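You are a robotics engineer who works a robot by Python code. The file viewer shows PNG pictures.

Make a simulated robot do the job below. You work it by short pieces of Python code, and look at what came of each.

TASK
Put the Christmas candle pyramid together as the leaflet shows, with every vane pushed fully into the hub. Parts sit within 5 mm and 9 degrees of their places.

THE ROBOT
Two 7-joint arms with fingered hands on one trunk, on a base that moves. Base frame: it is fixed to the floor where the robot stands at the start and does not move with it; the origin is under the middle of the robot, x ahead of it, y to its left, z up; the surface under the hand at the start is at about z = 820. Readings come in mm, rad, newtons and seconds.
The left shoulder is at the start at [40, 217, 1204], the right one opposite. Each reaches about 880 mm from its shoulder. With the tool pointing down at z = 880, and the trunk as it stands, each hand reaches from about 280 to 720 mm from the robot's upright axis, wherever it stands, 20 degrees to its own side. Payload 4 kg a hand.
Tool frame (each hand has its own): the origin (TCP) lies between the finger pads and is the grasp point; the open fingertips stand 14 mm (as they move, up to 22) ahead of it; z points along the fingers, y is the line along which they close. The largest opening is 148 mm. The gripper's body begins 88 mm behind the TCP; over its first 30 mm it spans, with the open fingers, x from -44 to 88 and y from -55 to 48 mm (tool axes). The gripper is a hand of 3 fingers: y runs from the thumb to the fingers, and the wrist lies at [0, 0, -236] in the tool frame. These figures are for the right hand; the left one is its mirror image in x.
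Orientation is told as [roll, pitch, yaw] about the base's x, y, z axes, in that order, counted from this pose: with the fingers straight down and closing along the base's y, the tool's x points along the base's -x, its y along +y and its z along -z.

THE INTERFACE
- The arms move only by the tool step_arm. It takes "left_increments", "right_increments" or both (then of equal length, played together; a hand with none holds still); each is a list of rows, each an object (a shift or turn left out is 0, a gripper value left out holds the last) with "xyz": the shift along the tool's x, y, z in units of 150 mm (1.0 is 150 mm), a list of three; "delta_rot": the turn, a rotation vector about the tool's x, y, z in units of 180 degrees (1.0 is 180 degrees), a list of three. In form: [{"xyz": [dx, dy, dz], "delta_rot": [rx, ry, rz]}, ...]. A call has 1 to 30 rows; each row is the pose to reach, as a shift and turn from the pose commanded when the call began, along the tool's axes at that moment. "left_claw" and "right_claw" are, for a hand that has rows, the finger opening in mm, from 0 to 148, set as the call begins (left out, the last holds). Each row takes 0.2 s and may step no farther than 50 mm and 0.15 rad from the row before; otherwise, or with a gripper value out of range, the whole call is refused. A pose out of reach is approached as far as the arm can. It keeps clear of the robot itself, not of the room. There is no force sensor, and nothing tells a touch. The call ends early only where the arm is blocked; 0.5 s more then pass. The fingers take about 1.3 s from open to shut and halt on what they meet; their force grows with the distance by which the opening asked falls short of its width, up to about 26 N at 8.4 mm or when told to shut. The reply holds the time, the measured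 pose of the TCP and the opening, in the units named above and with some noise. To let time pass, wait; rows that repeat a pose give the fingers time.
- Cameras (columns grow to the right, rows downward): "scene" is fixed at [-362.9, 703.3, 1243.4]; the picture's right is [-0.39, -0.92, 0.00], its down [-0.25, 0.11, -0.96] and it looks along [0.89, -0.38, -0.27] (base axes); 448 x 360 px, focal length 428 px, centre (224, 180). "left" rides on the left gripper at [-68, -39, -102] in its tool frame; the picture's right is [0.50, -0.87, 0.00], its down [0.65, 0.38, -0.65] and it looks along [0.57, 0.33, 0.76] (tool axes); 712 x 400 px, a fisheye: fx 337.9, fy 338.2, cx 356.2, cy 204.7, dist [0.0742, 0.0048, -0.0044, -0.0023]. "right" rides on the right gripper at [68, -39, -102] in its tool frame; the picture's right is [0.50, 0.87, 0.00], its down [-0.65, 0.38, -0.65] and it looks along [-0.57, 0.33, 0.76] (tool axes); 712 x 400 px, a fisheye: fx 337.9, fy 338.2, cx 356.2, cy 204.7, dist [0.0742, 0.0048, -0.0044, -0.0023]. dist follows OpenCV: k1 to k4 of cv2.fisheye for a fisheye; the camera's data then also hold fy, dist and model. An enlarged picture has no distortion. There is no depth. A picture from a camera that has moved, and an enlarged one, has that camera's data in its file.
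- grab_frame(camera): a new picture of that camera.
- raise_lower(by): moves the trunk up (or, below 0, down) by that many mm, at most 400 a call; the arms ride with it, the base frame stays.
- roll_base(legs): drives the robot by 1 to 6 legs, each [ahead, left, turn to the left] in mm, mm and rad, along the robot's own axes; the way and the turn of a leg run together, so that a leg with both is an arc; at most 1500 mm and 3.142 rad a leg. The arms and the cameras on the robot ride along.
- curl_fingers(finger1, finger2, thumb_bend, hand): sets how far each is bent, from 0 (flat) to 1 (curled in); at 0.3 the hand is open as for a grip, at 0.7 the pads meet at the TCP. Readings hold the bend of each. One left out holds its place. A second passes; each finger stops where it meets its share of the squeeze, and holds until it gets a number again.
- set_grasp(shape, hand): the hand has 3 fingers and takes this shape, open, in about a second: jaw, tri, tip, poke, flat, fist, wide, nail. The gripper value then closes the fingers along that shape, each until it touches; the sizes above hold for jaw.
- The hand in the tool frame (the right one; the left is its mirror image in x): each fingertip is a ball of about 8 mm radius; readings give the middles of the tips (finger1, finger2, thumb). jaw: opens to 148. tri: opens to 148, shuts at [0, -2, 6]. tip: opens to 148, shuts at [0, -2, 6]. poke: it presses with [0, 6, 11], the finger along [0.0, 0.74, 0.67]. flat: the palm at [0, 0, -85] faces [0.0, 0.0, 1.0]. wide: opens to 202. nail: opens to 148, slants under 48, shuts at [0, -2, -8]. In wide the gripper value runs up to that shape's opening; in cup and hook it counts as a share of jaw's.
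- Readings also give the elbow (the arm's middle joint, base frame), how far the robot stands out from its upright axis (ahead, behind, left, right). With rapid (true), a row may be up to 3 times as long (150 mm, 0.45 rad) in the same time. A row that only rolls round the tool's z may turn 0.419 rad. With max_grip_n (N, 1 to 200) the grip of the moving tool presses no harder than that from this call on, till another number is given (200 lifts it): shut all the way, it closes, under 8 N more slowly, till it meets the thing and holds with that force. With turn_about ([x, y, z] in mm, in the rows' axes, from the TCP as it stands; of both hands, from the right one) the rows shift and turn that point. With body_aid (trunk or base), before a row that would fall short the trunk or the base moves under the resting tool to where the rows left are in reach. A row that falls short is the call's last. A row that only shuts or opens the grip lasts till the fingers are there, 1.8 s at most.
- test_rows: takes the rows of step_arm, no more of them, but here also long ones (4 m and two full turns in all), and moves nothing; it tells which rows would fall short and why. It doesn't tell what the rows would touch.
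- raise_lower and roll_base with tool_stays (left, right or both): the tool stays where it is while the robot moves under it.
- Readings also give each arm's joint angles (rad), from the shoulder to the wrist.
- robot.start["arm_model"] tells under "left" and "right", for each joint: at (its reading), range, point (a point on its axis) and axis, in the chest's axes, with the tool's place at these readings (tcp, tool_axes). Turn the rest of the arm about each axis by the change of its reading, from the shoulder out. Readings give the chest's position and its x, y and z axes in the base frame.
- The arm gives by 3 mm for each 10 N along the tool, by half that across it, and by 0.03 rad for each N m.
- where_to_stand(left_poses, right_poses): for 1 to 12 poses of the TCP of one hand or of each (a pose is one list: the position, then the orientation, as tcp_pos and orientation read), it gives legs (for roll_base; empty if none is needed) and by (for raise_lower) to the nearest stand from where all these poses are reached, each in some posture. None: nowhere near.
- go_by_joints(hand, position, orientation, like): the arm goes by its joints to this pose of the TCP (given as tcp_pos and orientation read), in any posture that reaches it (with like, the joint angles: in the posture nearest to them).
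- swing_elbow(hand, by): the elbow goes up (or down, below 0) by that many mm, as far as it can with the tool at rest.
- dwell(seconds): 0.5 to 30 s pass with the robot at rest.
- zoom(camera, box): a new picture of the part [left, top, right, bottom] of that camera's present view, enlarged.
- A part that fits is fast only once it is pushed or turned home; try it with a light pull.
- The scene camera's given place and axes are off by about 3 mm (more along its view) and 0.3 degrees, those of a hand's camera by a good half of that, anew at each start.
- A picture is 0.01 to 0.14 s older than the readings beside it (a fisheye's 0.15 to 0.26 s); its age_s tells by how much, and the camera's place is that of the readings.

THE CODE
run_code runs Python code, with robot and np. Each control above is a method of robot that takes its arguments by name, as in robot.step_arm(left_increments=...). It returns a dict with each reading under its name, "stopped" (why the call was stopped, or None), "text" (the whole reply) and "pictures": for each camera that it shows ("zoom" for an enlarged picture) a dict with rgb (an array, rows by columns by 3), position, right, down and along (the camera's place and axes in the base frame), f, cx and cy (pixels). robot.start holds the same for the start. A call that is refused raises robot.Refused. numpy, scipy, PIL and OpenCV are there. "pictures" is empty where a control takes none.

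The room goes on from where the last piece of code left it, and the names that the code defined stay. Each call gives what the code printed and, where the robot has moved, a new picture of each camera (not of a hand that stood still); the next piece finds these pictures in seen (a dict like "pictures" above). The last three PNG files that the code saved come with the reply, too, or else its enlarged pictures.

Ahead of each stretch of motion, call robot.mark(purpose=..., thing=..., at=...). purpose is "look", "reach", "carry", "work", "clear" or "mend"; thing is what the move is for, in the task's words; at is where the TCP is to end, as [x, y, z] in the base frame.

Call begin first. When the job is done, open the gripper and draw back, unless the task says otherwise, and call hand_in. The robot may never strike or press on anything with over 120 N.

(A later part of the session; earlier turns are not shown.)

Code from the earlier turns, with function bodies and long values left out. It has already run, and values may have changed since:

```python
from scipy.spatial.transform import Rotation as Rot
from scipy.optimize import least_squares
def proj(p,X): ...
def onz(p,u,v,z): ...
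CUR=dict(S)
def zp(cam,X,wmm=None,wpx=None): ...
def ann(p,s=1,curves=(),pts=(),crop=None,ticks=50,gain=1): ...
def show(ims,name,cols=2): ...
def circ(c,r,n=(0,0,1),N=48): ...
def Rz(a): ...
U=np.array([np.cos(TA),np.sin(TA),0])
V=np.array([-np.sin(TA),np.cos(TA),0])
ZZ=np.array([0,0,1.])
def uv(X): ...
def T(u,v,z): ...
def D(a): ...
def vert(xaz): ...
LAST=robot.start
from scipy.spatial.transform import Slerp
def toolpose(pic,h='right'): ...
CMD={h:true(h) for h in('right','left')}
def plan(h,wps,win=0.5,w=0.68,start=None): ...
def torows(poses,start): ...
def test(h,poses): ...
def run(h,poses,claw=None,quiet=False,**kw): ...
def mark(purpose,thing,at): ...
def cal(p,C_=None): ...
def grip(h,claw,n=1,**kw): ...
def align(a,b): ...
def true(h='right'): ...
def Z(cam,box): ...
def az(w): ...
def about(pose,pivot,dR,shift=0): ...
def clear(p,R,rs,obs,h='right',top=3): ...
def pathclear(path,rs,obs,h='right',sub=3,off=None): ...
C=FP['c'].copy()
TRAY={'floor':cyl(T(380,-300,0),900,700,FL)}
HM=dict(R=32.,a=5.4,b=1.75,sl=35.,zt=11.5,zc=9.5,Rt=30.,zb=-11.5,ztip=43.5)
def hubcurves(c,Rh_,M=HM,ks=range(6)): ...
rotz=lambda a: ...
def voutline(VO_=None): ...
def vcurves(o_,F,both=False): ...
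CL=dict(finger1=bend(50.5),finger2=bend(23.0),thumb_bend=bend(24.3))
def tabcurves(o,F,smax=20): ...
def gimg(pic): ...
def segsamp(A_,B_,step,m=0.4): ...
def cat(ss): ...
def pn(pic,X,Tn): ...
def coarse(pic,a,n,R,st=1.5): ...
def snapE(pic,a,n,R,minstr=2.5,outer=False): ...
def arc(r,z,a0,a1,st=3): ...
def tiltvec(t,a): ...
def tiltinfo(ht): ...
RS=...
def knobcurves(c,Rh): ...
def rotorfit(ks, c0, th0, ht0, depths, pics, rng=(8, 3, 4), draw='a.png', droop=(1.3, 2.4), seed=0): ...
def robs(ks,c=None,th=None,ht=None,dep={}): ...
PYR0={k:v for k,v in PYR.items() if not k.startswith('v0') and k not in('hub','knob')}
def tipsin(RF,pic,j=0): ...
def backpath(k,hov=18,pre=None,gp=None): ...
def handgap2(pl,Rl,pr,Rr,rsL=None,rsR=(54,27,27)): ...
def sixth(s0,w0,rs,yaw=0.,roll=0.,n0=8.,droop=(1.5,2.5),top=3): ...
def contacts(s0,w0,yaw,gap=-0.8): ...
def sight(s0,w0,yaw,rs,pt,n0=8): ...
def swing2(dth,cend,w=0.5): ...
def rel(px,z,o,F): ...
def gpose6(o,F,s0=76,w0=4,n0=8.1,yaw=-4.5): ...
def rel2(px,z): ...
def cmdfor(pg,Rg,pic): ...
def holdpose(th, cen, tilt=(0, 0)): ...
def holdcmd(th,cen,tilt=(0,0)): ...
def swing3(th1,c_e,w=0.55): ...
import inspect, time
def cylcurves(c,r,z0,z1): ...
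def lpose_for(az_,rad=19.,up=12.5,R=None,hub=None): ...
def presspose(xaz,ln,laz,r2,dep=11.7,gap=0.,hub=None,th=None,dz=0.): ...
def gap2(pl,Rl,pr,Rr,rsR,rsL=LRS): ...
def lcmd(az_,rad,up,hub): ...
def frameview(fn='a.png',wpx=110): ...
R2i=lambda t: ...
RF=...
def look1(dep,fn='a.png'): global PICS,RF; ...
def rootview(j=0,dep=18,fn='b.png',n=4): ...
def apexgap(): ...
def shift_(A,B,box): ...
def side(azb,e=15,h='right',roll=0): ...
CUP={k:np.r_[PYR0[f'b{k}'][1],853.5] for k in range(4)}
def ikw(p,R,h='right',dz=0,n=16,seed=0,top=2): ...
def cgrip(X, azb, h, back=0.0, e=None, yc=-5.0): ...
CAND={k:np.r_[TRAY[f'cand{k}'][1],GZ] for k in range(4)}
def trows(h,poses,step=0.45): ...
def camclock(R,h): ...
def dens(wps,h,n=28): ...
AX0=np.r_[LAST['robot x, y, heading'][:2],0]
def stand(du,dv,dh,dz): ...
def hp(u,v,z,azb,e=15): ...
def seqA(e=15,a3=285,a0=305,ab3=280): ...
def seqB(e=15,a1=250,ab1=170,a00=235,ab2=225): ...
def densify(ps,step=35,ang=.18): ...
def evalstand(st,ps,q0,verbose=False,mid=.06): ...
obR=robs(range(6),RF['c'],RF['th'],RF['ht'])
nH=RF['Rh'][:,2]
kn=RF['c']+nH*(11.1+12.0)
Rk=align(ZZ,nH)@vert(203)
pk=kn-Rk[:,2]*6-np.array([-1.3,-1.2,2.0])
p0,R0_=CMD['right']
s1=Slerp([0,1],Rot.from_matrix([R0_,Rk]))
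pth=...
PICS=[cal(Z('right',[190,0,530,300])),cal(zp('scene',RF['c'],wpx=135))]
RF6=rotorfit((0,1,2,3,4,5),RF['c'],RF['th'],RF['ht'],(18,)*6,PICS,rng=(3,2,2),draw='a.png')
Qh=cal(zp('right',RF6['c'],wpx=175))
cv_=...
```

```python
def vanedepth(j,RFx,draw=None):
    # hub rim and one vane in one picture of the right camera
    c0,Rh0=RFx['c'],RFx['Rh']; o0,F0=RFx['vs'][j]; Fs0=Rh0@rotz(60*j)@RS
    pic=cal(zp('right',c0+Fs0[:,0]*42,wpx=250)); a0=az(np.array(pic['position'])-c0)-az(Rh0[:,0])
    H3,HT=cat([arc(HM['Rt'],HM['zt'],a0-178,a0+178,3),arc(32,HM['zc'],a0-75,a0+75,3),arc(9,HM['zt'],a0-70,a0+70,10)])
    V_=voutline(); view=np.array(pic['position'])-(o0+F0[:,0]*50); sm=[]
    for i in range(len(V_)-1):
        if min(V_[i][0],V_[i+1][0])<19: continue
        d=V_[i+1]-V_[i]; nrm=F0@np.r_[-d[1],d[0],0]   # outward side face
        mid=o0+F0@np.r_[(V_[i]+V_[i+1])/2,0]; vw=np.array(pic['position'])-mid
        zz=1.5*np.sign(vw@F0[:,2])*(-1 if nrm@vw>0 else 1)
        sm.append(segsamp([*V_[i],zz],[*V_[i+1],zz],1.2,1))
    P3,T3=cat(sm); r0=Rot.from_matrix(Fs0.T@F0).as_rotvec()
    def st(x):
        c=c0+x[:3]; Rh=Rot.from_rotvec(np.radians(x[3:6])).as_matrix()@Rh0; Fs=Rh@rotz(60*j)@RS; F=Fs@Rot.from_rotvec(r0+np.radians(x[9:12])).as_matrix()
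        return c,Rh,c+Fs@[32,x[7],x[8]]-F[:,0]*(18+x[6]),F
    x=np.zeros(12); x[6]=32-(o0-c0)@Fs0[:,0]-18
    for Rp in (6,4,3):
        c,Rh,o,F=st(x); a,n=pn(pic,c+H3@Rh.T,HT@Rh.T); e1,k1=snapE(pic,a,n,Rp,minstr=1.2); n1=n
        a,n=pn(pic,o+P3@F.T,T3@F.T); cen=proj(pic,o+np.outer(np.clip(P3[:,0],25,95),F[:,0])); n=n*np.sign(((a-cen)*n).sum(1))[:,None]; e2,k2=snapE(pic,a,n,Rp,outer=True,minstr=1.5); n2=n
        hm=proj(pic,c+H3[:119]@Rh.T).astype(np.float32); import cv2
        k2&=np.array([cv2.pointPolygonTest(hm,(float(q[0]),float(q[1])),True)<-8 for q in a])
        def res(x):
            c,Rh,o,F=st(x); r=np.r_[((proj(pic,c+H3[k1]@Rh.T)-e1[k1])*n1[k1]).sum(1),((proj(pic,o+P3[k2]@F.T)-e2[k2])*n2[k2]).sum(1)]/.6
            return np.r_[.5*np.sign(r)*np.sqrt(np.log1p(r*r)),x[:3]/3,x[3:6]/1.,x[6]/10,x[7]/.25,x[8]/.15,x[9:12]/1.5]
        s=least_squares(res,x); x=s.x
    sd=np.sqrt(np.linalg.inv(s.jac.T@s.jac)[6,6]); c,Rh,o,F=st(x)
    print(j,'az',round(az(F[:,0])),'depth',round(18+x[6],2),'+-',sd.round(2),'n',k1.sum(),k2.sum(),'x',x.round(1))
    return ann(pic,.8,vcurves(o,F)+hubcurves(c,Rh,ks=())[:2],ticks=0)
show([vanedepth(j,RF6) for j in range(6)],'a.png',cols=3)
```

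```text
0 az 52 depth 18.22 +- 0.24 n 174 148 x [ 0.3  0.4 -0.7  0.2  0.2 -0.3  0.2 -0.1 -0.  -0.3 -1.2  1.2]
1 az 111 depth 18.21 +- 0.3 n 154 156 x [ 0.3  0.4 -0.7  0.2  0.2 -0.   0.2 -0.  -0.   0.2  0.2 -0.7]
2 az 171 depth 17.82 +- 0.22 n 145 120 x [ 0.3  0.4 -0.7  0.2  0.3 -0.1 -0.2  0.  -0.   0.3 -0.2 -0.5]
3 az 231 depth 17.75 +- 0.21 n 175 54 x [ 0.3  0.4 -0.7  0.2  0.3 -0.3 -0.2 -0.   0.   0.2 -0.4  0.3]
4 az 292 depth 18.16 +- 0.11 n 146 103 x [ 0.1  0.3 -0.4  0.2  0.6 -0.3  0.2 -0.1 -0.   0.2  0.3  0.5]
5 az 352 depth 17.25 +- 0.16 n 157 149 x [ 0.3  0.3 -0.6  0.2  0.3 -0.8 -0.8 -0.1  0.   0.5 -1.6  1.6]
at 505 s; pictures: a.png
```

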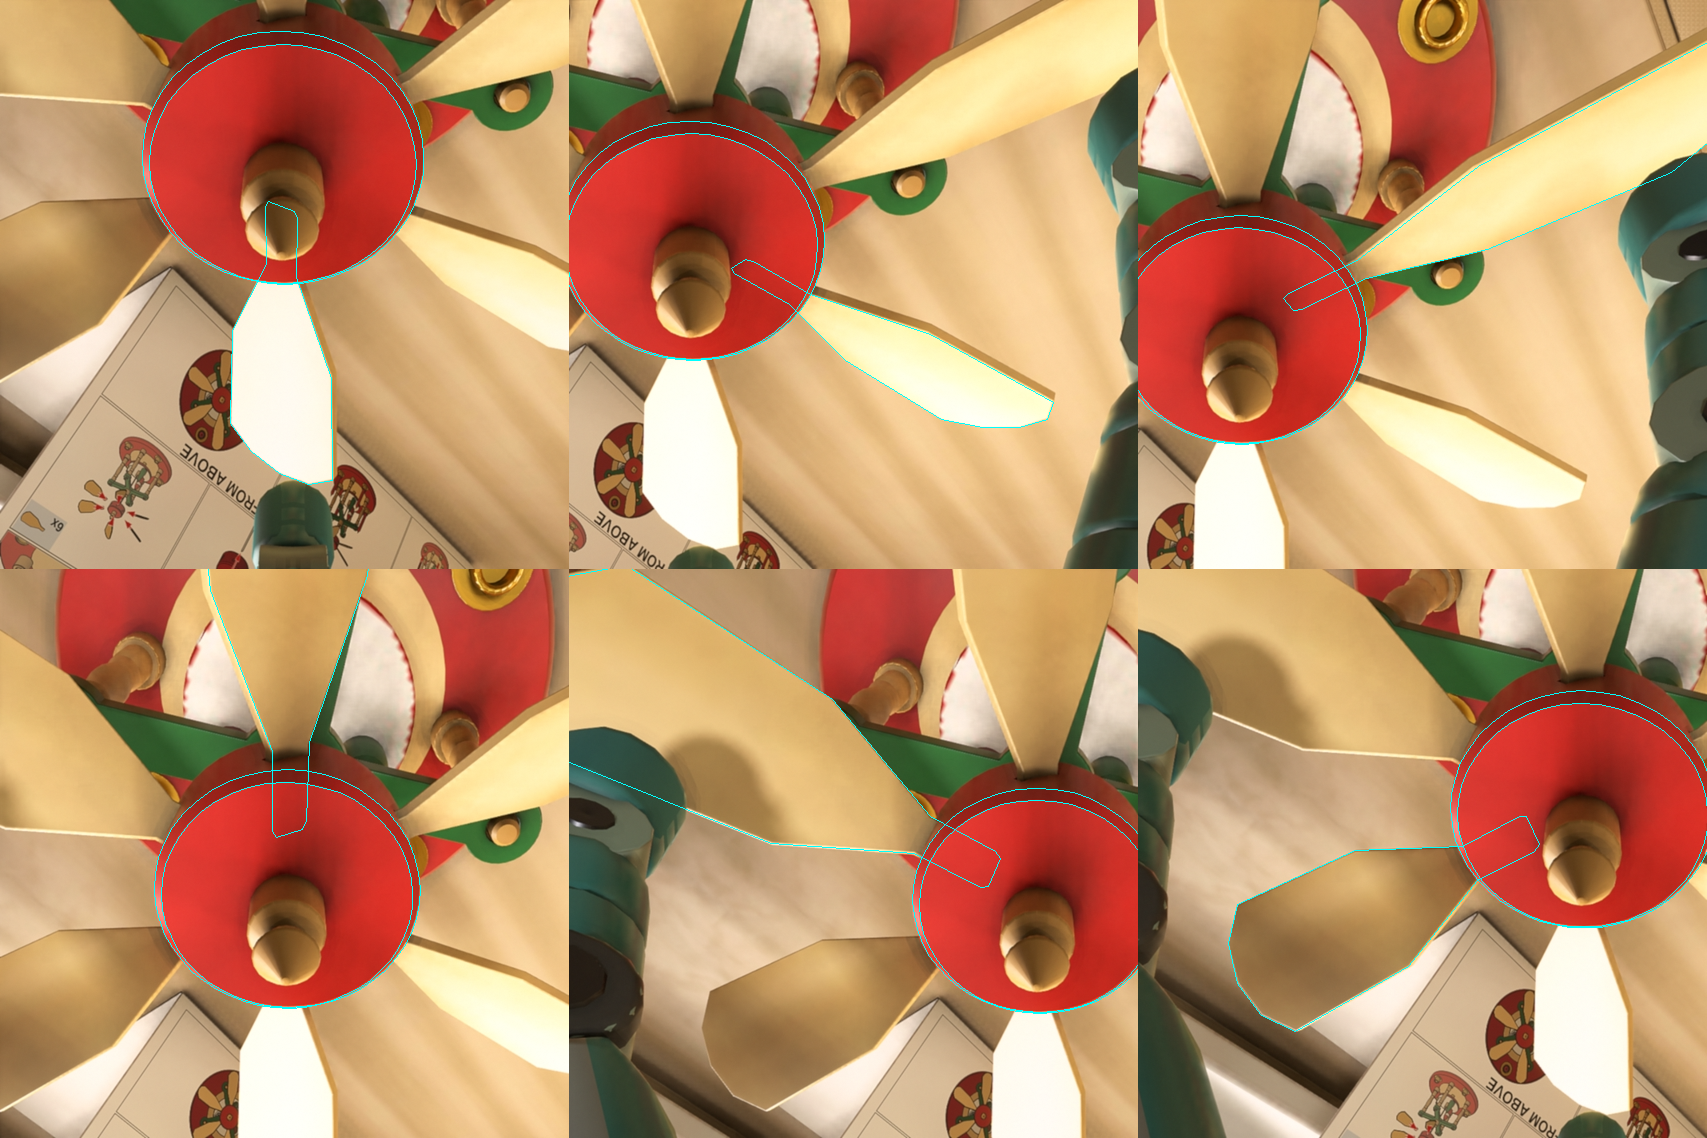

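```python
src=inspect.getsource(vanedepth).replace("def vanedepth(j,RFx,draw=None)","def vanedepth2(j,RFx,draw=None)").replace("x[9:12]/1.5]","x[9:12]/6]").replace("'x',x.round(1))","'angles to slot',np.degrees(Rot.from_matrix((Rh@rotz(60*j)@RS).T@F).as_rotvec()).round(1),'mouth',x[7:9].round(2),'med',np.median(np.abs(s.fun)).round(2)); RFx['vs'][j]=(o,F); RFx['c']=c; RFx['Rh']=Rh")
exec(src)
RFx=dict(RF6); RFx['vs']=list(RF6['vs'])
for it_ in range(2):
    ims_=[vanedepth2(j,RFx) for j in range(6)]; print()
m_=RFx['c']+(RFx['Rh']@rotz(300))[:,0]*45; Qz_=cal(zp('right',m_,wpx=119)); show([ann(Qz_,1.25,vcurves(*RFx['vs'][5])+tabcurves(*RFx['vs'][5])+hubcurves(RFx['c'],RFx['Rh'],ks=())[:2],ticks=0),ann(Qz_,1.25,ticks=0)],'a.png')
print(uv(RFx['c']),RFx['c'][2],tiltinfo(np.cross(ZZ,RFx['Rh'][:,2])[:2]),az(RFx['Rh'][:,0]))
```

```text
0 az 52 depth 18.23 +- 0.24 n 174 148 angles to slot [-0.2 -1.5  0. ] mouth [-0.06 -0.01] med 0.14
1 az 111 depth 18.2 +- 0.3 n 155 156 angles to slot [ 0.2 -2.2 -1.3] mouth [-0.04 -0.04] med 0.1
2 az 170 depth 17.74 +- 0.24 n 144 119 angles to slot [ 0.3 -2.  -1.6] mouth [-0.01 -0.  ] med 0.11
3 az 231 depth 17.69 +- 0.22 n 173 54 angles to slot [ 0.8 -3.9  0.9] mouth [-0.02  0.  ] med 0.1
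4 az 292 depth 18.17 +- 0.12 n 147 102 angles to slot [-0.  -1.8  0.7] mouth [-0.04 -0.  ] med 0.12
5 az 351 depth 17.19 +- 0.16 n 154 155 angles to slot [ 0.6 -2.2  0.7] mouth [-0.07 -0.01] med 0.14

0 az 52 depth 18.2 +- 0.24 n 177 148 angles to slot [-0.4 -1.3  0.2] mouth [-0.   -0.03] med 0.13
1 az 111 depth 18.21 +- 0.29 n 157 156 angles to slot [ 0.2 -2.2 -1.2] mouth [-0.03 -0.05] med 0.1
2 az 171 depth 17.8 +- 0.23 n 144 120 angles to slot [ 0.3 -2.1 -1.4] mouth [-0. -0.] med 0.11
3 az 231 depth 17.67 +- 0.23 n 176 54 angles to slot [ 0.8 -4.1  1.1] mouth [-0.02  0.01] med 0.11
4 az 292 depth 18.17 +- 0.11 n 146 102 angles to slot [-0.2 -1.8  0.7] mouth [-0.03 -0.  ] med 0.11
5 az 352 depth 17.17 +- 0.16 n 157 149 angles to slot [ 0.6 -2.3  0.8] mouth [-0.07 -0.01] med 0.13

[178.64  99.18] 1045.3161729066164 (2.52, 99.0) 52.072338339086116
at 505 s; pictures: a.png
```

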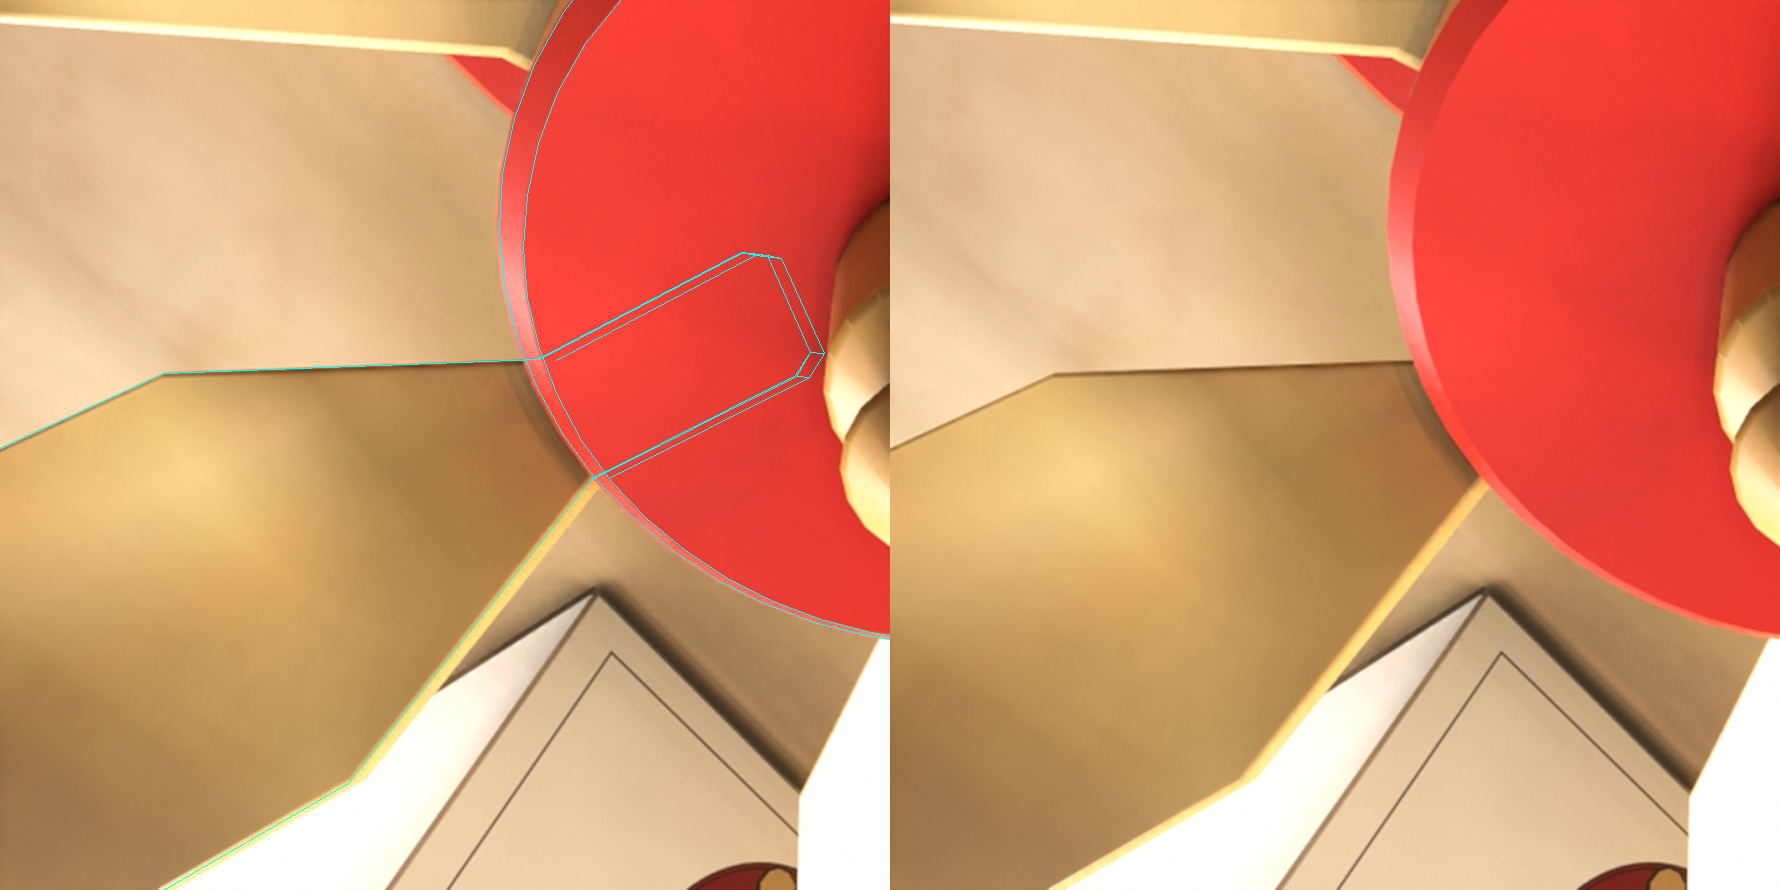

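```python
def ringfit(pic,X0,r,R0=14,Rs=(5,3,2),a0=0,a1=360,free_r=False,verbose=True):
    P3,T3=arc(r,0,a0,a1-4,4); x=np.r_[0.,0.,0.]
    a,n=pn(pic,X0+P3,T3); sh=coarse(pic,a,n,R0,1.) if R0 else np.zeros(2); c_=proj(pic,X0)[0]+sh; X1=onz(pic,c_[0],c_[1],X0[2]); 
    f=lambda x: X1+[x[0],x[1],0]+P3*(1+(x[2]/r if free_r else 0))
    for Rp in Rs:
        a,n=pn(pic,f(x),T3); e,ok=snapE(pic,a,n,Rp,minstr=1.5)
        def res(x): rr=((proj(pic,f(x)[ok])-e[ok])*n[ok]).sum(1); return np.r_[np.sign(rr)*np.sqrt(np.log1p(rr*rr)),x[2]*.3]
        s=least_squares(res,x); x=s.x
    X=X1+[x[0],x[1],0]
    if verbose: print('ring',(uv(X)-uv(X0)).round(2),'r',round(r+(x[2] if free_r else 0),2),'n',ok.sum(),'med',np.median(np.abs(s.fun)).round(2))
    return X
Qc_=cal(Z('right',[380,0,500,60])); ann(Qc_,1.4,[circ(CUP[2],11),circ(CUP[2],7.5),circ(CUP[2]-ZZ*14,17)]).save('a.png')
pt,Rt=true('right'); Qh=cal(zp('right',RFx['c'],wpx=175)); vanedepth2(4,RFx)
nH=RFx['Rh'][:,2]; kn=RFx['c']+nH*(11.1+12.0)
pt,Rt=toolpose(CUR['right']); dv=kn-Rt[:,2]*6-pt; print('move',uv(dv)-uv(dv*0),dv[2])
```

```text
4 az 292 depth 18.15 +- 0.12 n 146 102 angles to slot [ 0.1 -1.6  0.8] mouth [ 0.03 -0.01] med 0.12
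move [ 3.33 -1.2 ] -21.162260080237957
at 505 s; pictures: a.png
```

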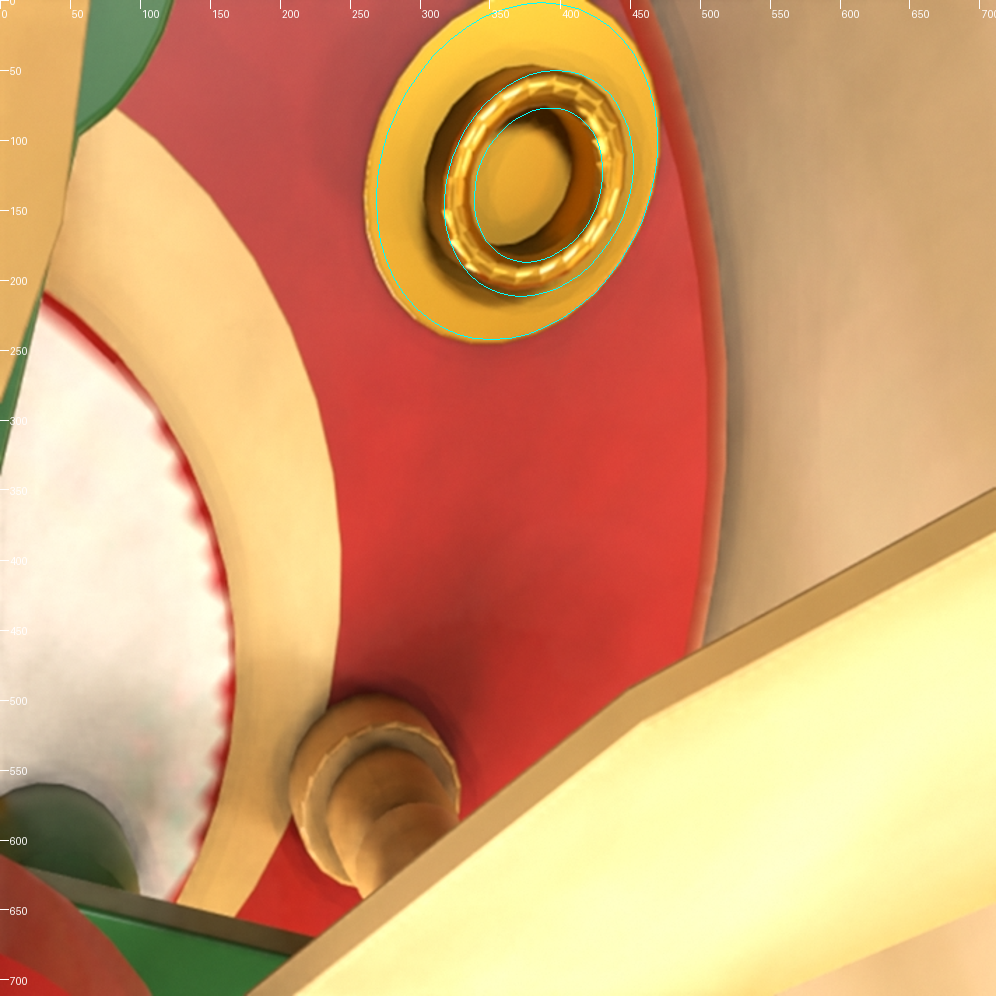

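```python
p0,R0_=CMD['right']; pg=p0+dv+ZZ*1.0
mark('reach','knob of the hub, to stand the rotor upright',pg); run('right',plan('right',[(p0+dv*[1,1,.3],R0_,20),(pg,R0_,22)],win=0.3),claw=32)
print(LAST['right_fingertips'])
pt,Rt=toolpose(CUR['right']); print('knob rel tips plane',Rt.T@(kn-pt))
Gz_=cal(zp('scene',kn,wpx=74)); ann(Gz_,2,ticks=0).save('a.png')
```

```text
t=507.1 right uv=[179.23  99.88] z=1074.9 err=[-2.1  -1.78  1.81] rot=[ 0.03  0.06 -0.11] w=36.2 bend=[0.6, 0.61, 0.59] q=[1.871, 0.478, -1.684, 1.665, -1.948, 1.976, 2.487] elbow=[ 252. -160.],1305.4 chest=1207.2 stopped=None
[[22.1, 12.6, 6.2], [-21.6, 13.2, 6.8], [0.1, -29.2, 6.4]]
knob rel tips plane [1.44 0.34 6.44]
at 507 s; pictures: scene, right, a.png
```

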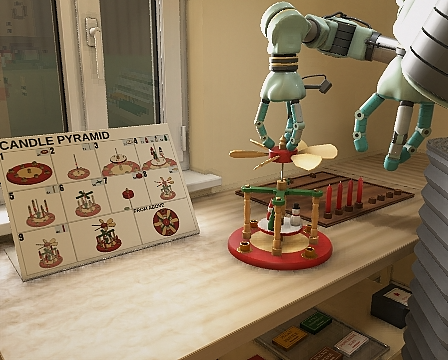

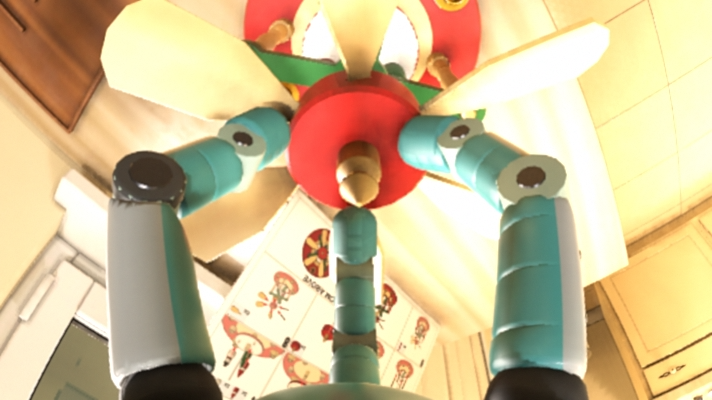

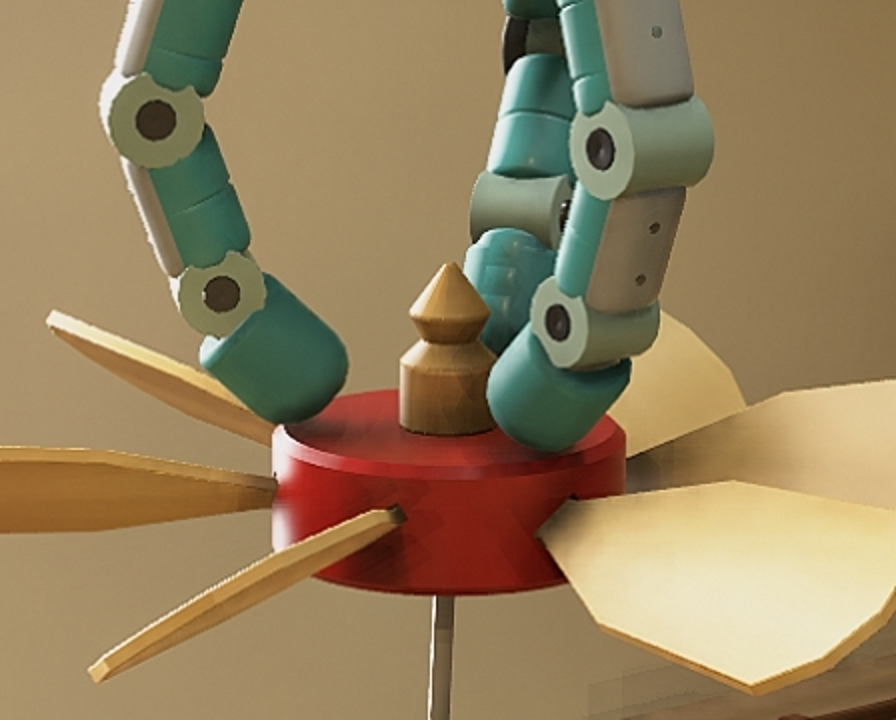

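```python
mark('work','hold the knob of the hub',CMD['right'][0]); grip('right',0,max_grip_n=5); print(LAST['right_fingertips'])
true('right'); PICS=[cal(Z('right',[190,0,530,300])),cal(zp('scene',RF['c'],wpx=135))]
RF7=rotorfit((0,1,2,3,4,5),RFx['c'],az(RFx['Rh'][:,0]),np.cross(ZZ,RFx['Rh'][:,2])[:2],(18,)*6,PICS,rng=(3,2,2),draw='a.png')
RFx=dict(RF7); RFx['vs']=list(RF7['vs']); vanedepth2(4,RFx); vanedepth2(3,RFx)
print(uv(RFx['c']),RFx['c'][2],tiltinfo(np.cross(ZZ,RFx['Rh'][:,2])[:2]),az(RFx['Rh'][:,0]))
```

```text
t=508.3 right uv=[179.3   99.78] z=1074.7 err=[-2.01 -1.86  1.64] rot=[ 0.01  0.06 -0.11] w=17.2 bend=[0.67, 0.67, 0.64] q=[1.871, 0.478, -1.684, 1.663, -1.948, 1.976, 2.485] elbow=[ 252. -160.],1305.4 chest=1207.1 stopped=None
[[11.6, 7.1, 5.9], [-10.8, 7.3, 4.9], [0.2, -17.5, 5.0]]
hub [180.8  95.9] 1046.2 th 51.8 tilt (2.36, 89.0) vanes(out,pitch,yaw) [[-0.0, -0.6, 0.7], [1.9, -1.6, 1.4], [-1.4, -1.1, 0.1], [-0.7, -1.5, 0.3], [-1.2, -2.2, 1.6], [-1.0, -0.3, 0.4]] n [224, 436]
4 az 291 depth 18.27 +- 0.14 n 94 113 angles to slot [-3.3 -2.5  0.7] mouth [0.04 0.  ] med 0.11
3 az 231 depth 17.75 +- 0.2 n 135 53 angles to slot [ 1.  -3.4  1. ] mouth [ 0.02 -0.01] med 0.13
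[181.14  97.21] 1044.5670710455206 (2.87, 90.0) 52.22662352937866
at 508 s; pictures: scene, right, a.png
```

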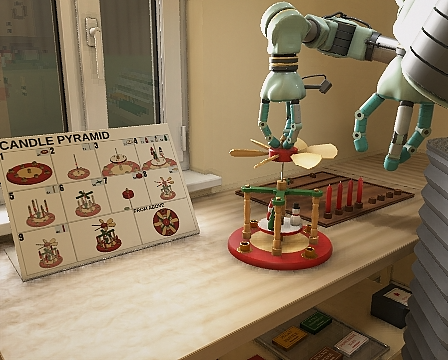

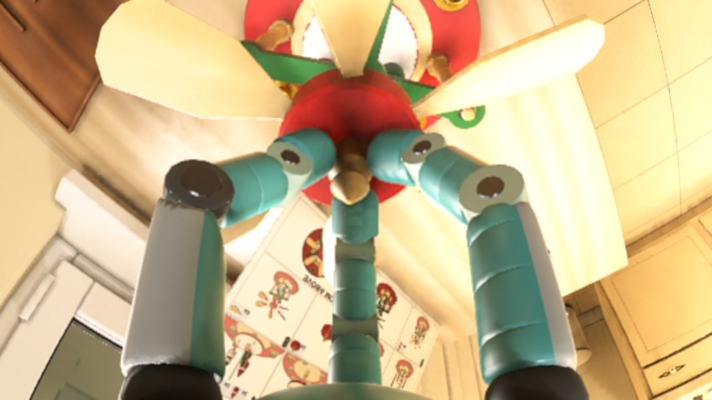

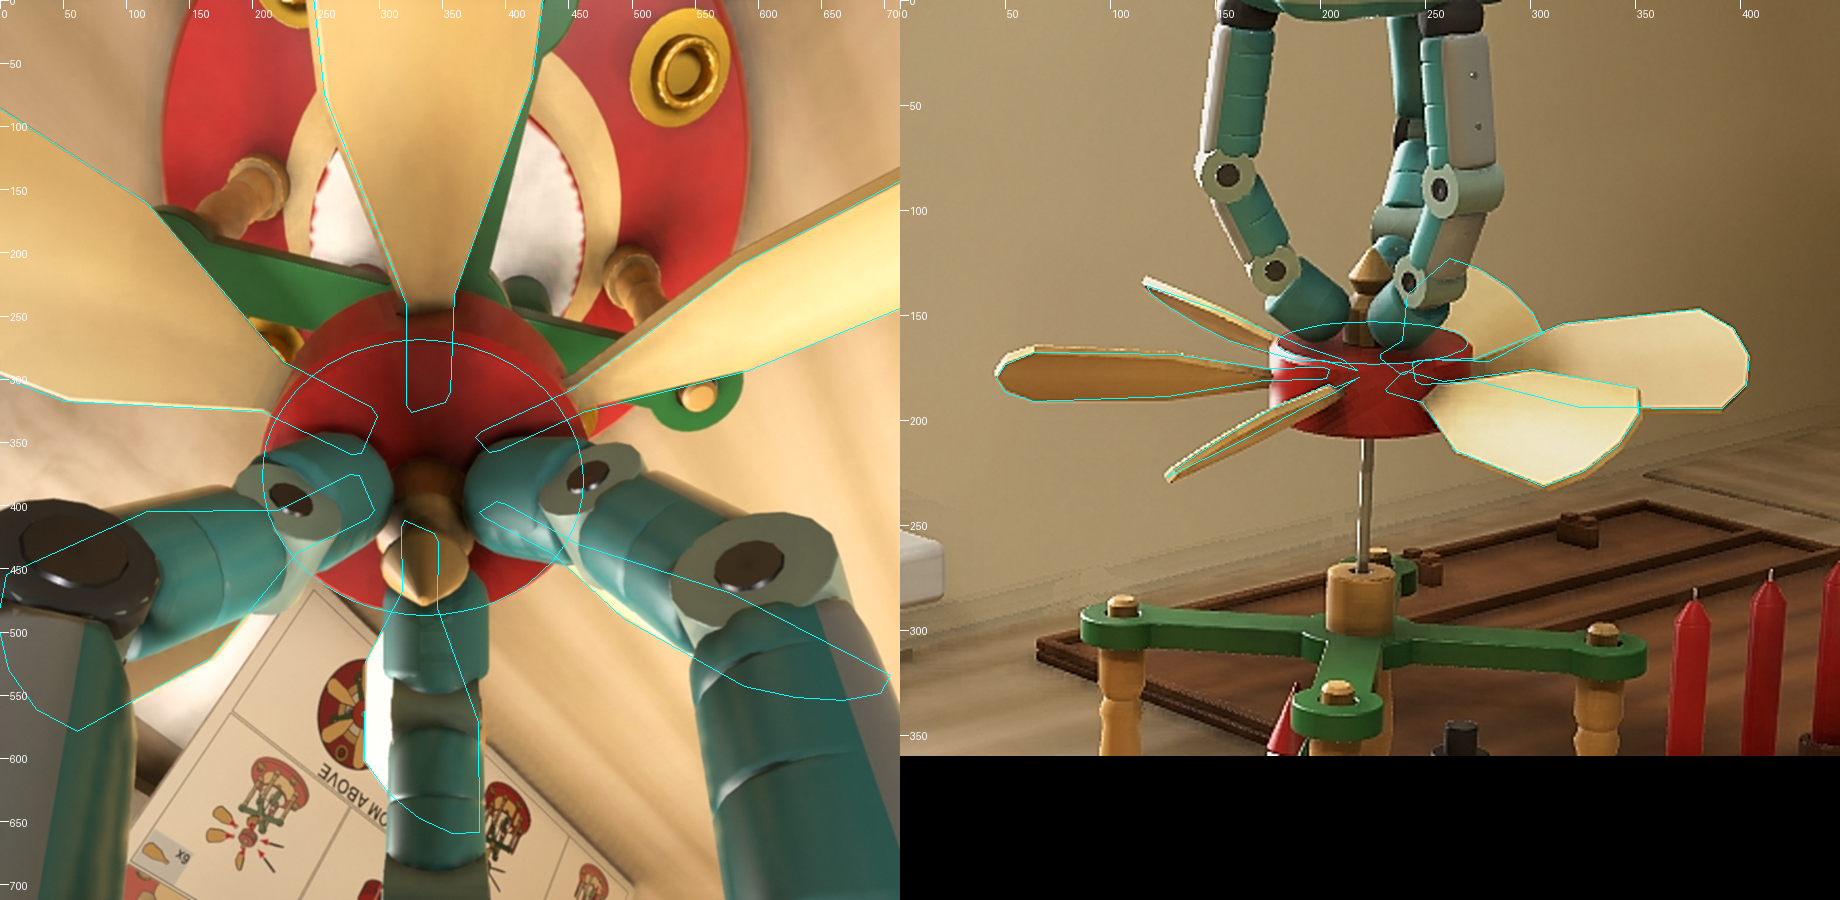

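```python
cH=(RF7['c']+RFx['c'])/2; nH=Rot.from_rotvec([*tiltvec(2.6,90),0]).apply(ZZ)
pt,Rt=toolpose(CUR['right']); p0,R0_=CMD['right']; dR=Rz(3.8)@align(nH,ZZ)
tgt_=T(181.3,97.6,cH[2]); p1,R1=about((p0,R0_),cH+(p0-pt),dR,tgt_-cH)
mark('work','stand the rotor upright and level',p1); run('right',plan('right',[(p1,R1,6,.12)],win=0.3))
true('right'); PICS=[cal(Z('right',[190,0,530,300])),cal(zp('scene',RF['c'],wpx=135))]
RF7=rotorfit((0,1,2,3,4,5),tgt_,55.7,np.zeros(2),(18,)*6,PICS,rng=(3,2,2),draw='a.png')
RFx=dict(RF7); RFx['vs']=list(RF7['vs']); vanedepth2(4,RFx); vanedepth2(3,RFx)
print(uv(RFx['c']),RFx['c'][2],tiltinfo(np.cross(ZZ,RFx['Rh'][:,2])[:2]),az(RFx['Rh'][:,0]))
```

```text
t=509.9 right uv=[180.63  99.7 ] z=1075.0 err=[-0.94 -1.27  1.81] rot=[-0.12 -0.06 -0.36] w=16.9 bend=[0.67, 0.67, 0.64] q=[1.864, 0.508, -1.667, 1.703, -1.953, 1.939, 2.457] elbow=[ 258. -171.],1301.2 chest=1207.2 stopped=None
hub [181.5  97.5] 1046.6 th 55.1 tilt (1.35, 293.0) vanes(out,pitch,yaw) [[-0.5, -0.6, -0.7], [-0.0, -1.3, 0.6], [-2.1, -0.8, 0.4], [0.4, -1.7, 0.7], [-0.1, 2.0, -0.2], [0.5, -0.6, -0.5]] n [218, 423]
4 az 294 depth 18.22 +- 0.12 n 104 111 angles to slot [-1.4 -2.7  0.6] mouth [ 0. -0.] med 0.12
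3 az 234 depth 17.72 +- 0.19 n 139 53 angles to slot [ 0.8 -3.5  0.9] mouth [ 0.01 -0.01] med 0.11
[181.77  97.81] 1045.741678813465 (1.14, 283.0) 55.17204370452066
at 510 s; pictures: scene, right, a.png
```

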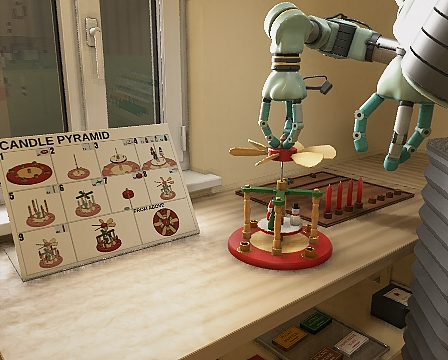

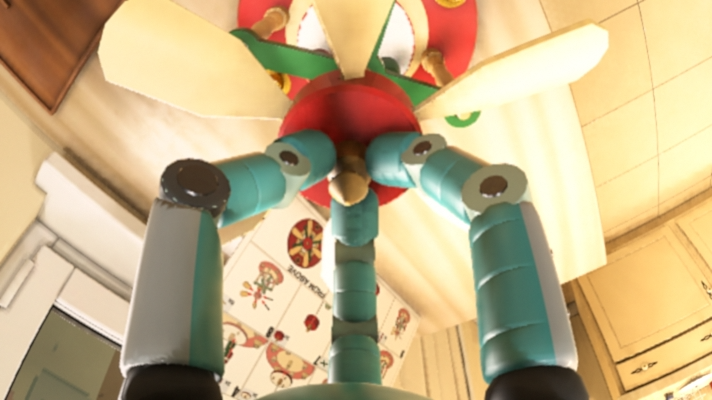

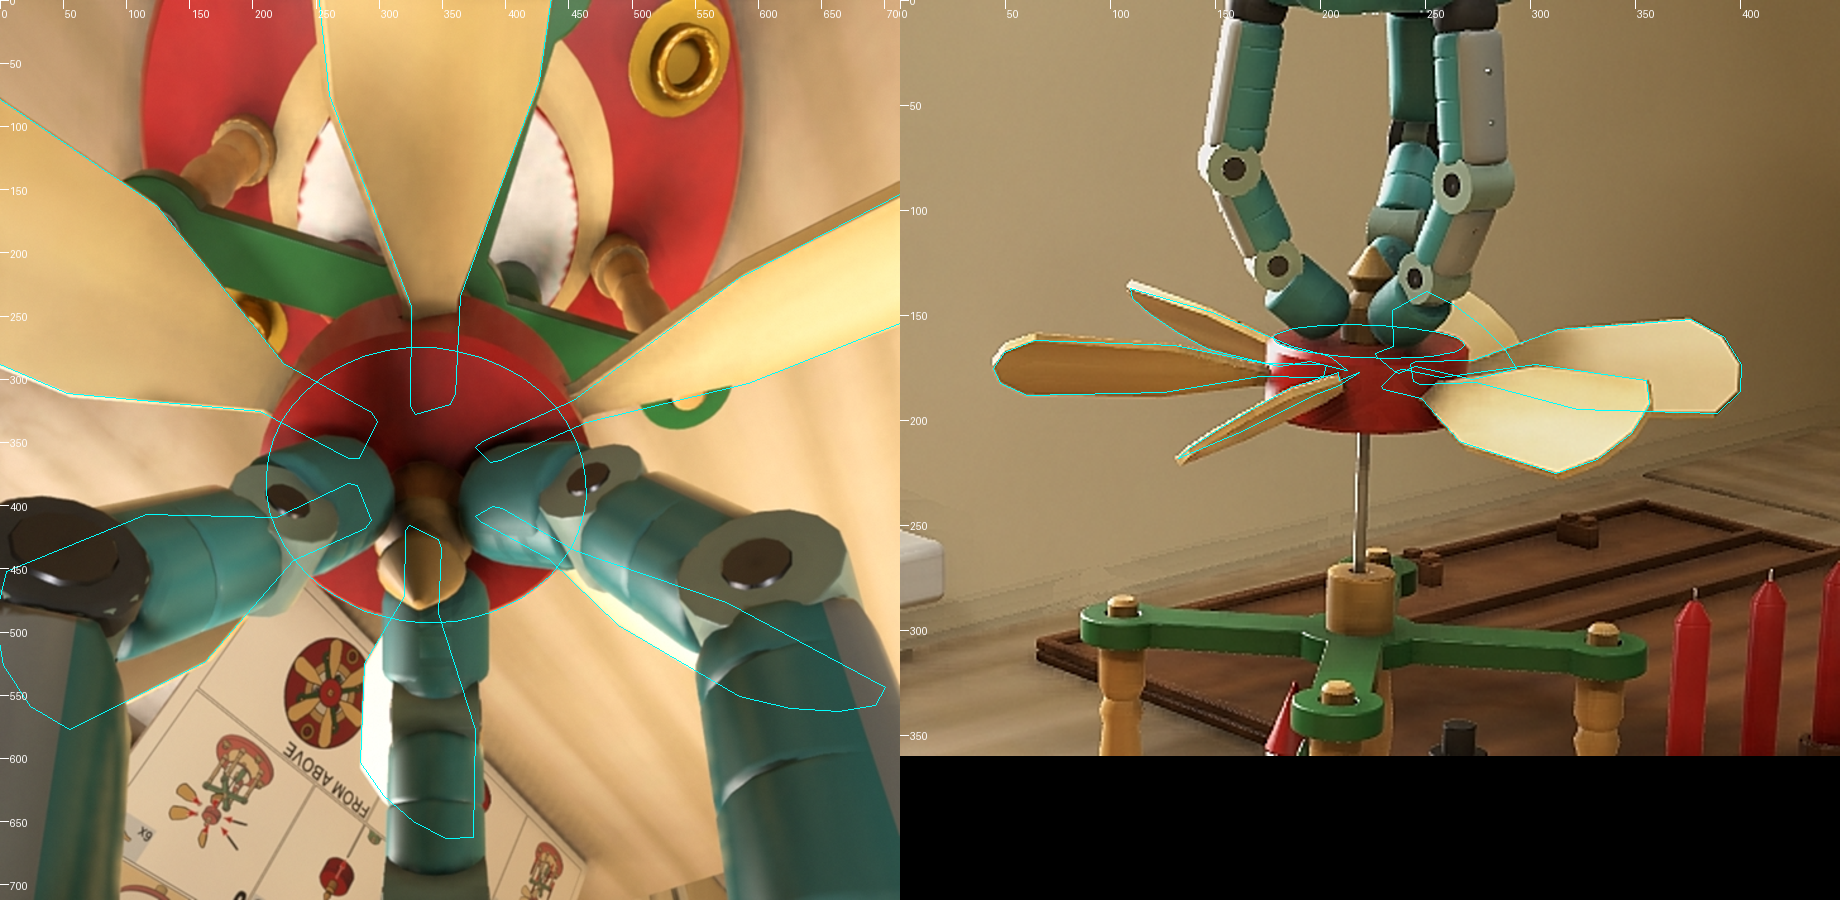

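```python
def tseq(ps,st=(0,0,0,0),show_=True):
    # emulate a stand by moving the targets the other way
    du,dv_,dh,dz=st; M=Rz(-dh); ax=AX0+U*du+V*dv_
    f=lambda p,R:(AX0+M@(p-ZZ*dz-ax),M@R)
    r=robot.test_rows(right_increments=torows([f(*a) if len(a)==2 else (a[0],a[1]) for a in ps],CMD['right'])); t=r['text'].split('\n')[0]
    if show_: print(st,t[:300])
    return t
p0,R0_=CMD['right']
RA=side(285); print('turn',np.degrees(np.linalg.norm(Rot.from_matrix(RA@R0_.T).as_rotvec())),camclock(R0_@np.eye(3),'right'))
s1=Slerp([0,1],Rot.from_matrix([R0_,RA])); Ri=lambda t:s1(t).as_matrix()
lead=[(p0+ZZ*45,R0_),(T(270,-90,1120),Ri(.3)),(T(290,-290,1030),Ri(.7)),(T(250,-345,925),RA)]
tseq(lead+seqA()[1:])
tseq(lead+seqA(a3=275,a0=305,ab3=290)[1:])
tseq(lead+seqA(e=20,a3=295,a0=310,ab3=295)[1:])
```

```text
turn 120.31165421235255 120.0
(0, 0, 0, 0) every row is in reach
(0, 0, 0, 0) every row is in reach
(0, 0, 0, 0) every row is in reach
at 510 s; pictures: scene
```

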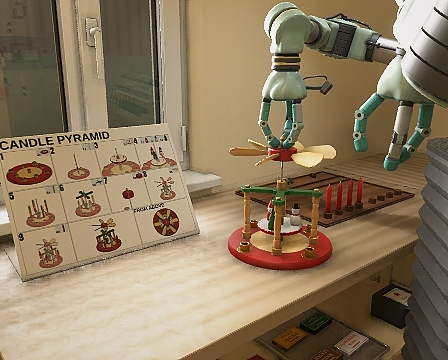

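```python
def tseq2(ps0,ps,st):
    du,dv_,dh,dz=st; M=Rz(-dh); ax=AX0+U*du+V*dv_
    f=lambda p,R:(AX0+M@(p-ZZ*dz-ax),M@R)
    r=robot.test_rows(right_increments=torows(ps0+[f(*a) for a in ps],CMD['right'])); t=r['text'].split('\n')[0]; return t
import re
def short(t): 
    m=re.search(r'\((row .*?); short',t); return 'OK' if 'every row' in t else (m.group(1) if m else t[:150])
pre=lead[:3]+[hp(232,-232,900,285),hp(174,-60,910,280)]
for st in [(0,0,0,0),(0,0,0,100),(0,100,0,100),(-80,120,0,100),(-80,120,15,100),(-140,190,0,100),(-140,190,0,0),(-60,200,0,100),(-60,200,-20,100),(0,200,0,100),(0,0,25,100),(-100,0,25,100),(-100,100,25,100)]:
    print(st,short(tseq2(pre,seqB(),st)))
```

```text
(0, 0, 0, 0) row 10: joint 4 at its end (1 is at the shoulder)
(0, 0, 0, 100) row 11: the arm would meet the robot's body
(0, 100, 0, 100) row 11: the arm would meet the robot's body
(-80, 120, 0, 100) row 12: the arm would meet the robot's body
(-80, 120, 15, 100) row 12: joint 3, 5 at its end (1 is at the shoulder)
(-140, 190, 0, 100) OK
(-140, 190, 0, 0) row 11: joint 4 at its end (1 is at the shoulder)
(-60, 200, 0, 100) row 12: the arm would meet the robot's body
(-60, 200, -20, 100) row 12: the arm would meet the robot's body
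(0, 200, 0, 100) row 11: the arm would meet the robot's body
(0, 0, 25, 100) row 11: the arm would meet the robot's body
(-100, 0, 25, 100) row 20: joint 1, 2 at its end (1 is at the shoulder)
(-100, 100, 25, 100) row 12: joint 3, 5 at its end (1 is at the shoulder)
at 510 s; pictures: scene
```

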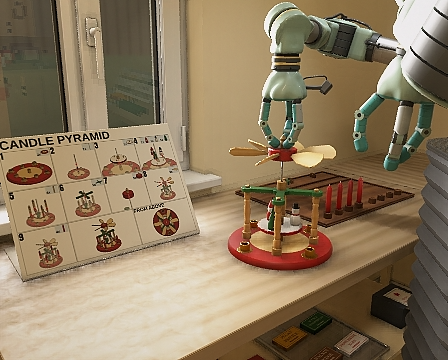

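```python
obR=robs(range(6),RFx['c'],55.2,np.zeros(2)); 
def cgrip(X,azb,back=0.,e=15,yc=-5.):
    R=side(azb,e); return X-R@[0,yc,5.5]-R[:,2]*back,R
ERRH=np.array([-1.5,-1.,2.])
pg,Rg=cgrip(CAND[3],285); print(clear(pg,Rg,[33]*3,{k:v for k,v in TRAY.items()},top=6))
ph=pg-Rg[:,2]*42+ZZ*4-ERRH
p0,R0_=CMD['right']; s1=Slerp([0,1],Rot.from_matrix([R0_,Rg])); Ri=lambda t:s1(t).as_matrix()
pth=plan('right',[(p0+ZZ*1,R0_,3),(p0+ZZ*34,R0_,70),(T(215,20,1135),Ri(.1),200),(T(275,-130,1100),Ri(.4),230),(T(285,-310,1010),Ri(.78),230),(ph-Rg[:,2]*28+ZZ*22,Rg,200),(ph,Rg,110)],win=0.5)
print(len(pth)); print(pathclear(pth[2:],[33]*3,{**obR,**PYR0,**TRAY}) if False else '')
for i in range(0,len(pth),2): print(i,clear(pth[i][0]+ERRH,pth[i][1],[33]*3,{**obR,**PYR0,**TRAY},top=1))
test('right',pth)
```

```text
[(6.9, 'cand3', 'f2t'), (8.7, 'ccup3', 'f2t'), (12.9, 'wick3', 'f2t'), (16.6, 'floor', 'f2m'), (22.9, 'cand2', 'f1t'), (24.2, 'pcup1', 'body')]
25

0 [(0.8, 'hub', 'f1t')]
2 [(6.2, 'hub', 'f1t')]
4 [(14.3, 'knob', 'f2t')]
6 [(43.6, 'knob', 'f2t')]
8 [(52.7, 'V4', 'f2t')]
10 [(79.9, 'V4', 'f2t')]
12 [(123.4, 'V4', 'f1t')]
14 [(119.9, 'wick2', 'tht')]
16 [(92.2, 'wick3', 'tht')]
18 [(73.4, 'wick3', 'tht')]
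20 [(55.5, 'cand3', 'tht')]
22 [(38.2, 'cand3', 'f1t')]
24 [(24.3, 'cand3', 'f1t')]
25 rows: every row is in reach
right fingertips at the last pose, as now bent (base frame): [[618.0, -166.0, 909.0], [620.0, -171.0, 886.0], [598.0, -180.0, 897.0]]
at 510 s; pictures: scene
```

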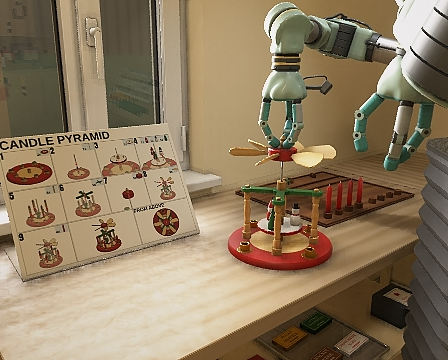

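```python
mark('reach','first candle',pg); run('right',pth,claw=50,max_grip_n=8)
Gs=cal(zp('scene',T(181,97,1000),wpx=135)); cv_=hubcurves(T(181.2,97.6,1045.5),np.c_[D(55.7),D(145.7),ZZ],ks=())[:2]+[circ([*C[:2],983],11)]
ann(Gs,2.4,cv_,ticks=0).save('a.png')
```

```text
t=517.1 right uv=[ 248.6  -321.97] z=898.1 err=[-2.11 -0.83  0.81] rot=[ 0.15  0.05 -0.12] w=51.1 bend=[0.57, 0.57, 0.56] q=[1.508, 1.766, -2.473, 1.489, -0.304, 1.494, 1.772] elbow=[ 145. -587.],1186.0 chest=1205.7 stopped=None
at 517 s; pictures: scene, right, a.png
```

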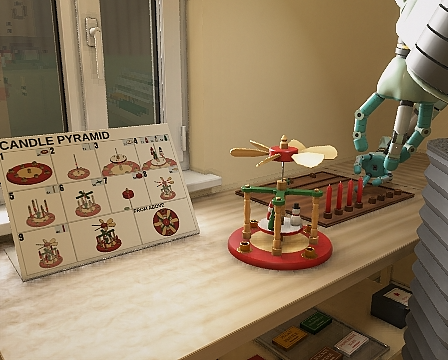

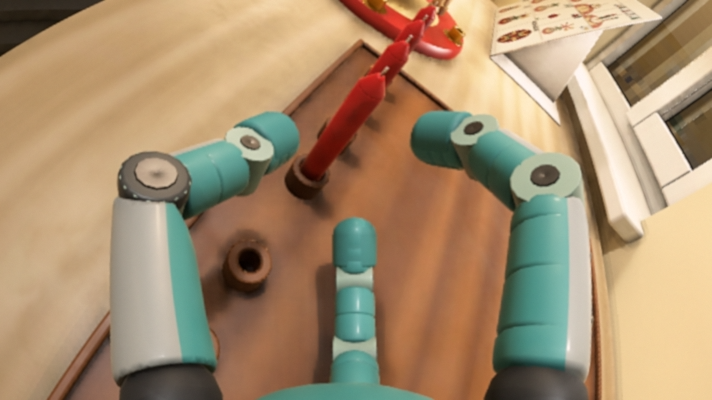

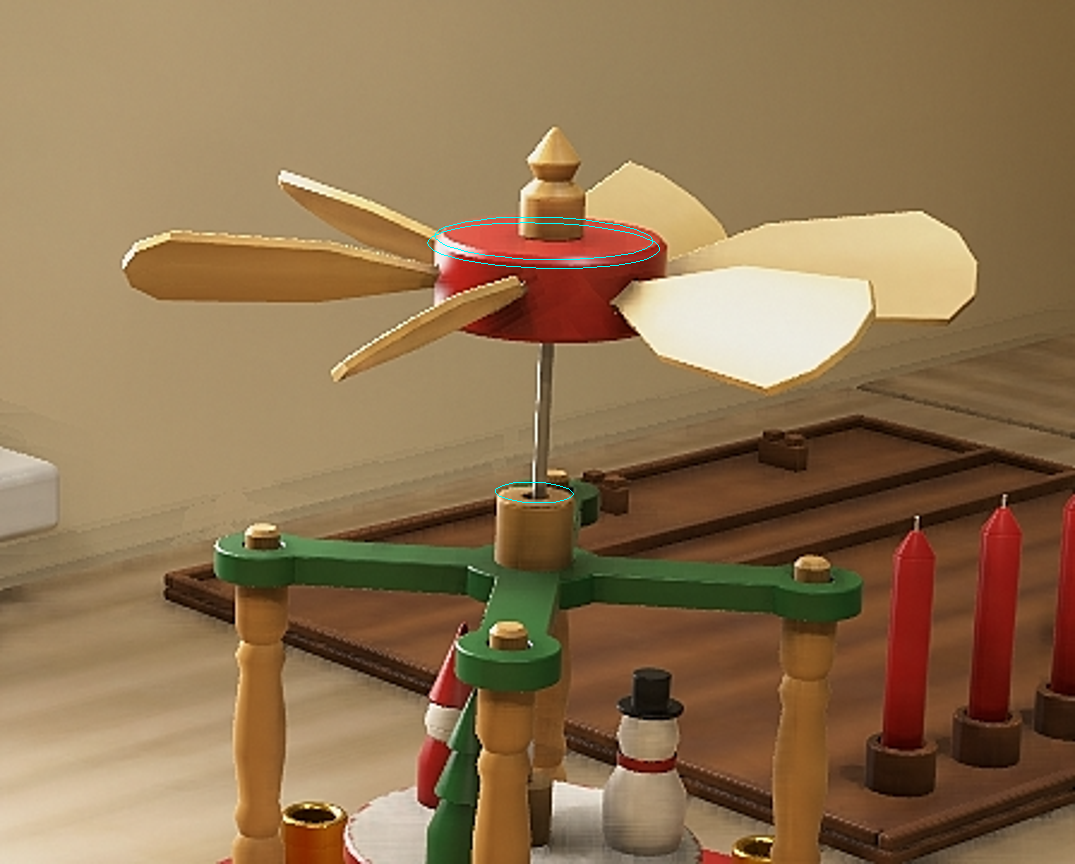

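```python
def silh(pic,foot,n,r,h0,h1,step=1.5):
    # silhouette lines of a cylinder
    e=np.array(pic['position'])-foot; e-=n*(e@n); d=np.linalg.norm(e); e/=d; s=np.cross(n,e); ca=r/d; sa=np.sqrt(1-ca*ca); hs=np.arange(h0,h1+.01,step)
    P3=np.concatenate([foot+r*(e*ca+sg*s*sa)+np.outer(hs,n) for sg in (1,-1)]); return P3,np.tile(n,(len(P3),1))
def redness(pic):
    G=gimg(pic); return (G[:,:,0]-.5*G[:,:,1]-.5*G[:,:,2])/(G.sum(2)+30)
def candcurves(pic,foot,n,L=None,r=7):
    L=CL if L is None else L; P3,_=silh(pic,foot,n,r,0,L,L); return [P3[:2],P3[2:],circ(foot,r,n),circ(foot+n*L,r,n)]
CL=82.
Q0=zp('right',CAND[3]-ZZ*3,wpx=170); Qc=cal(Q0); Gc=cal(zp('scene',CAND[3]-ZZ*10,wpx=74))
ft=np.r_[CAND[3][:2],827.]
show([ann(Qc,1.25,candcurves(Qc,ft,ZZ)+[circ(np.r_[ft[:2],841.5],12)],pts=[np.r_[ft[:2],923],np.r_[ft[:2],918]]),ann(Gc,2,candcurves(Gc,ft,ZZ)+[circ(np.r_[ft[:2],841.5],12)],pts=[np.r_[ft[:2],923]])],'a.png')
```

```text
at 517 s; pictures: a.png
```

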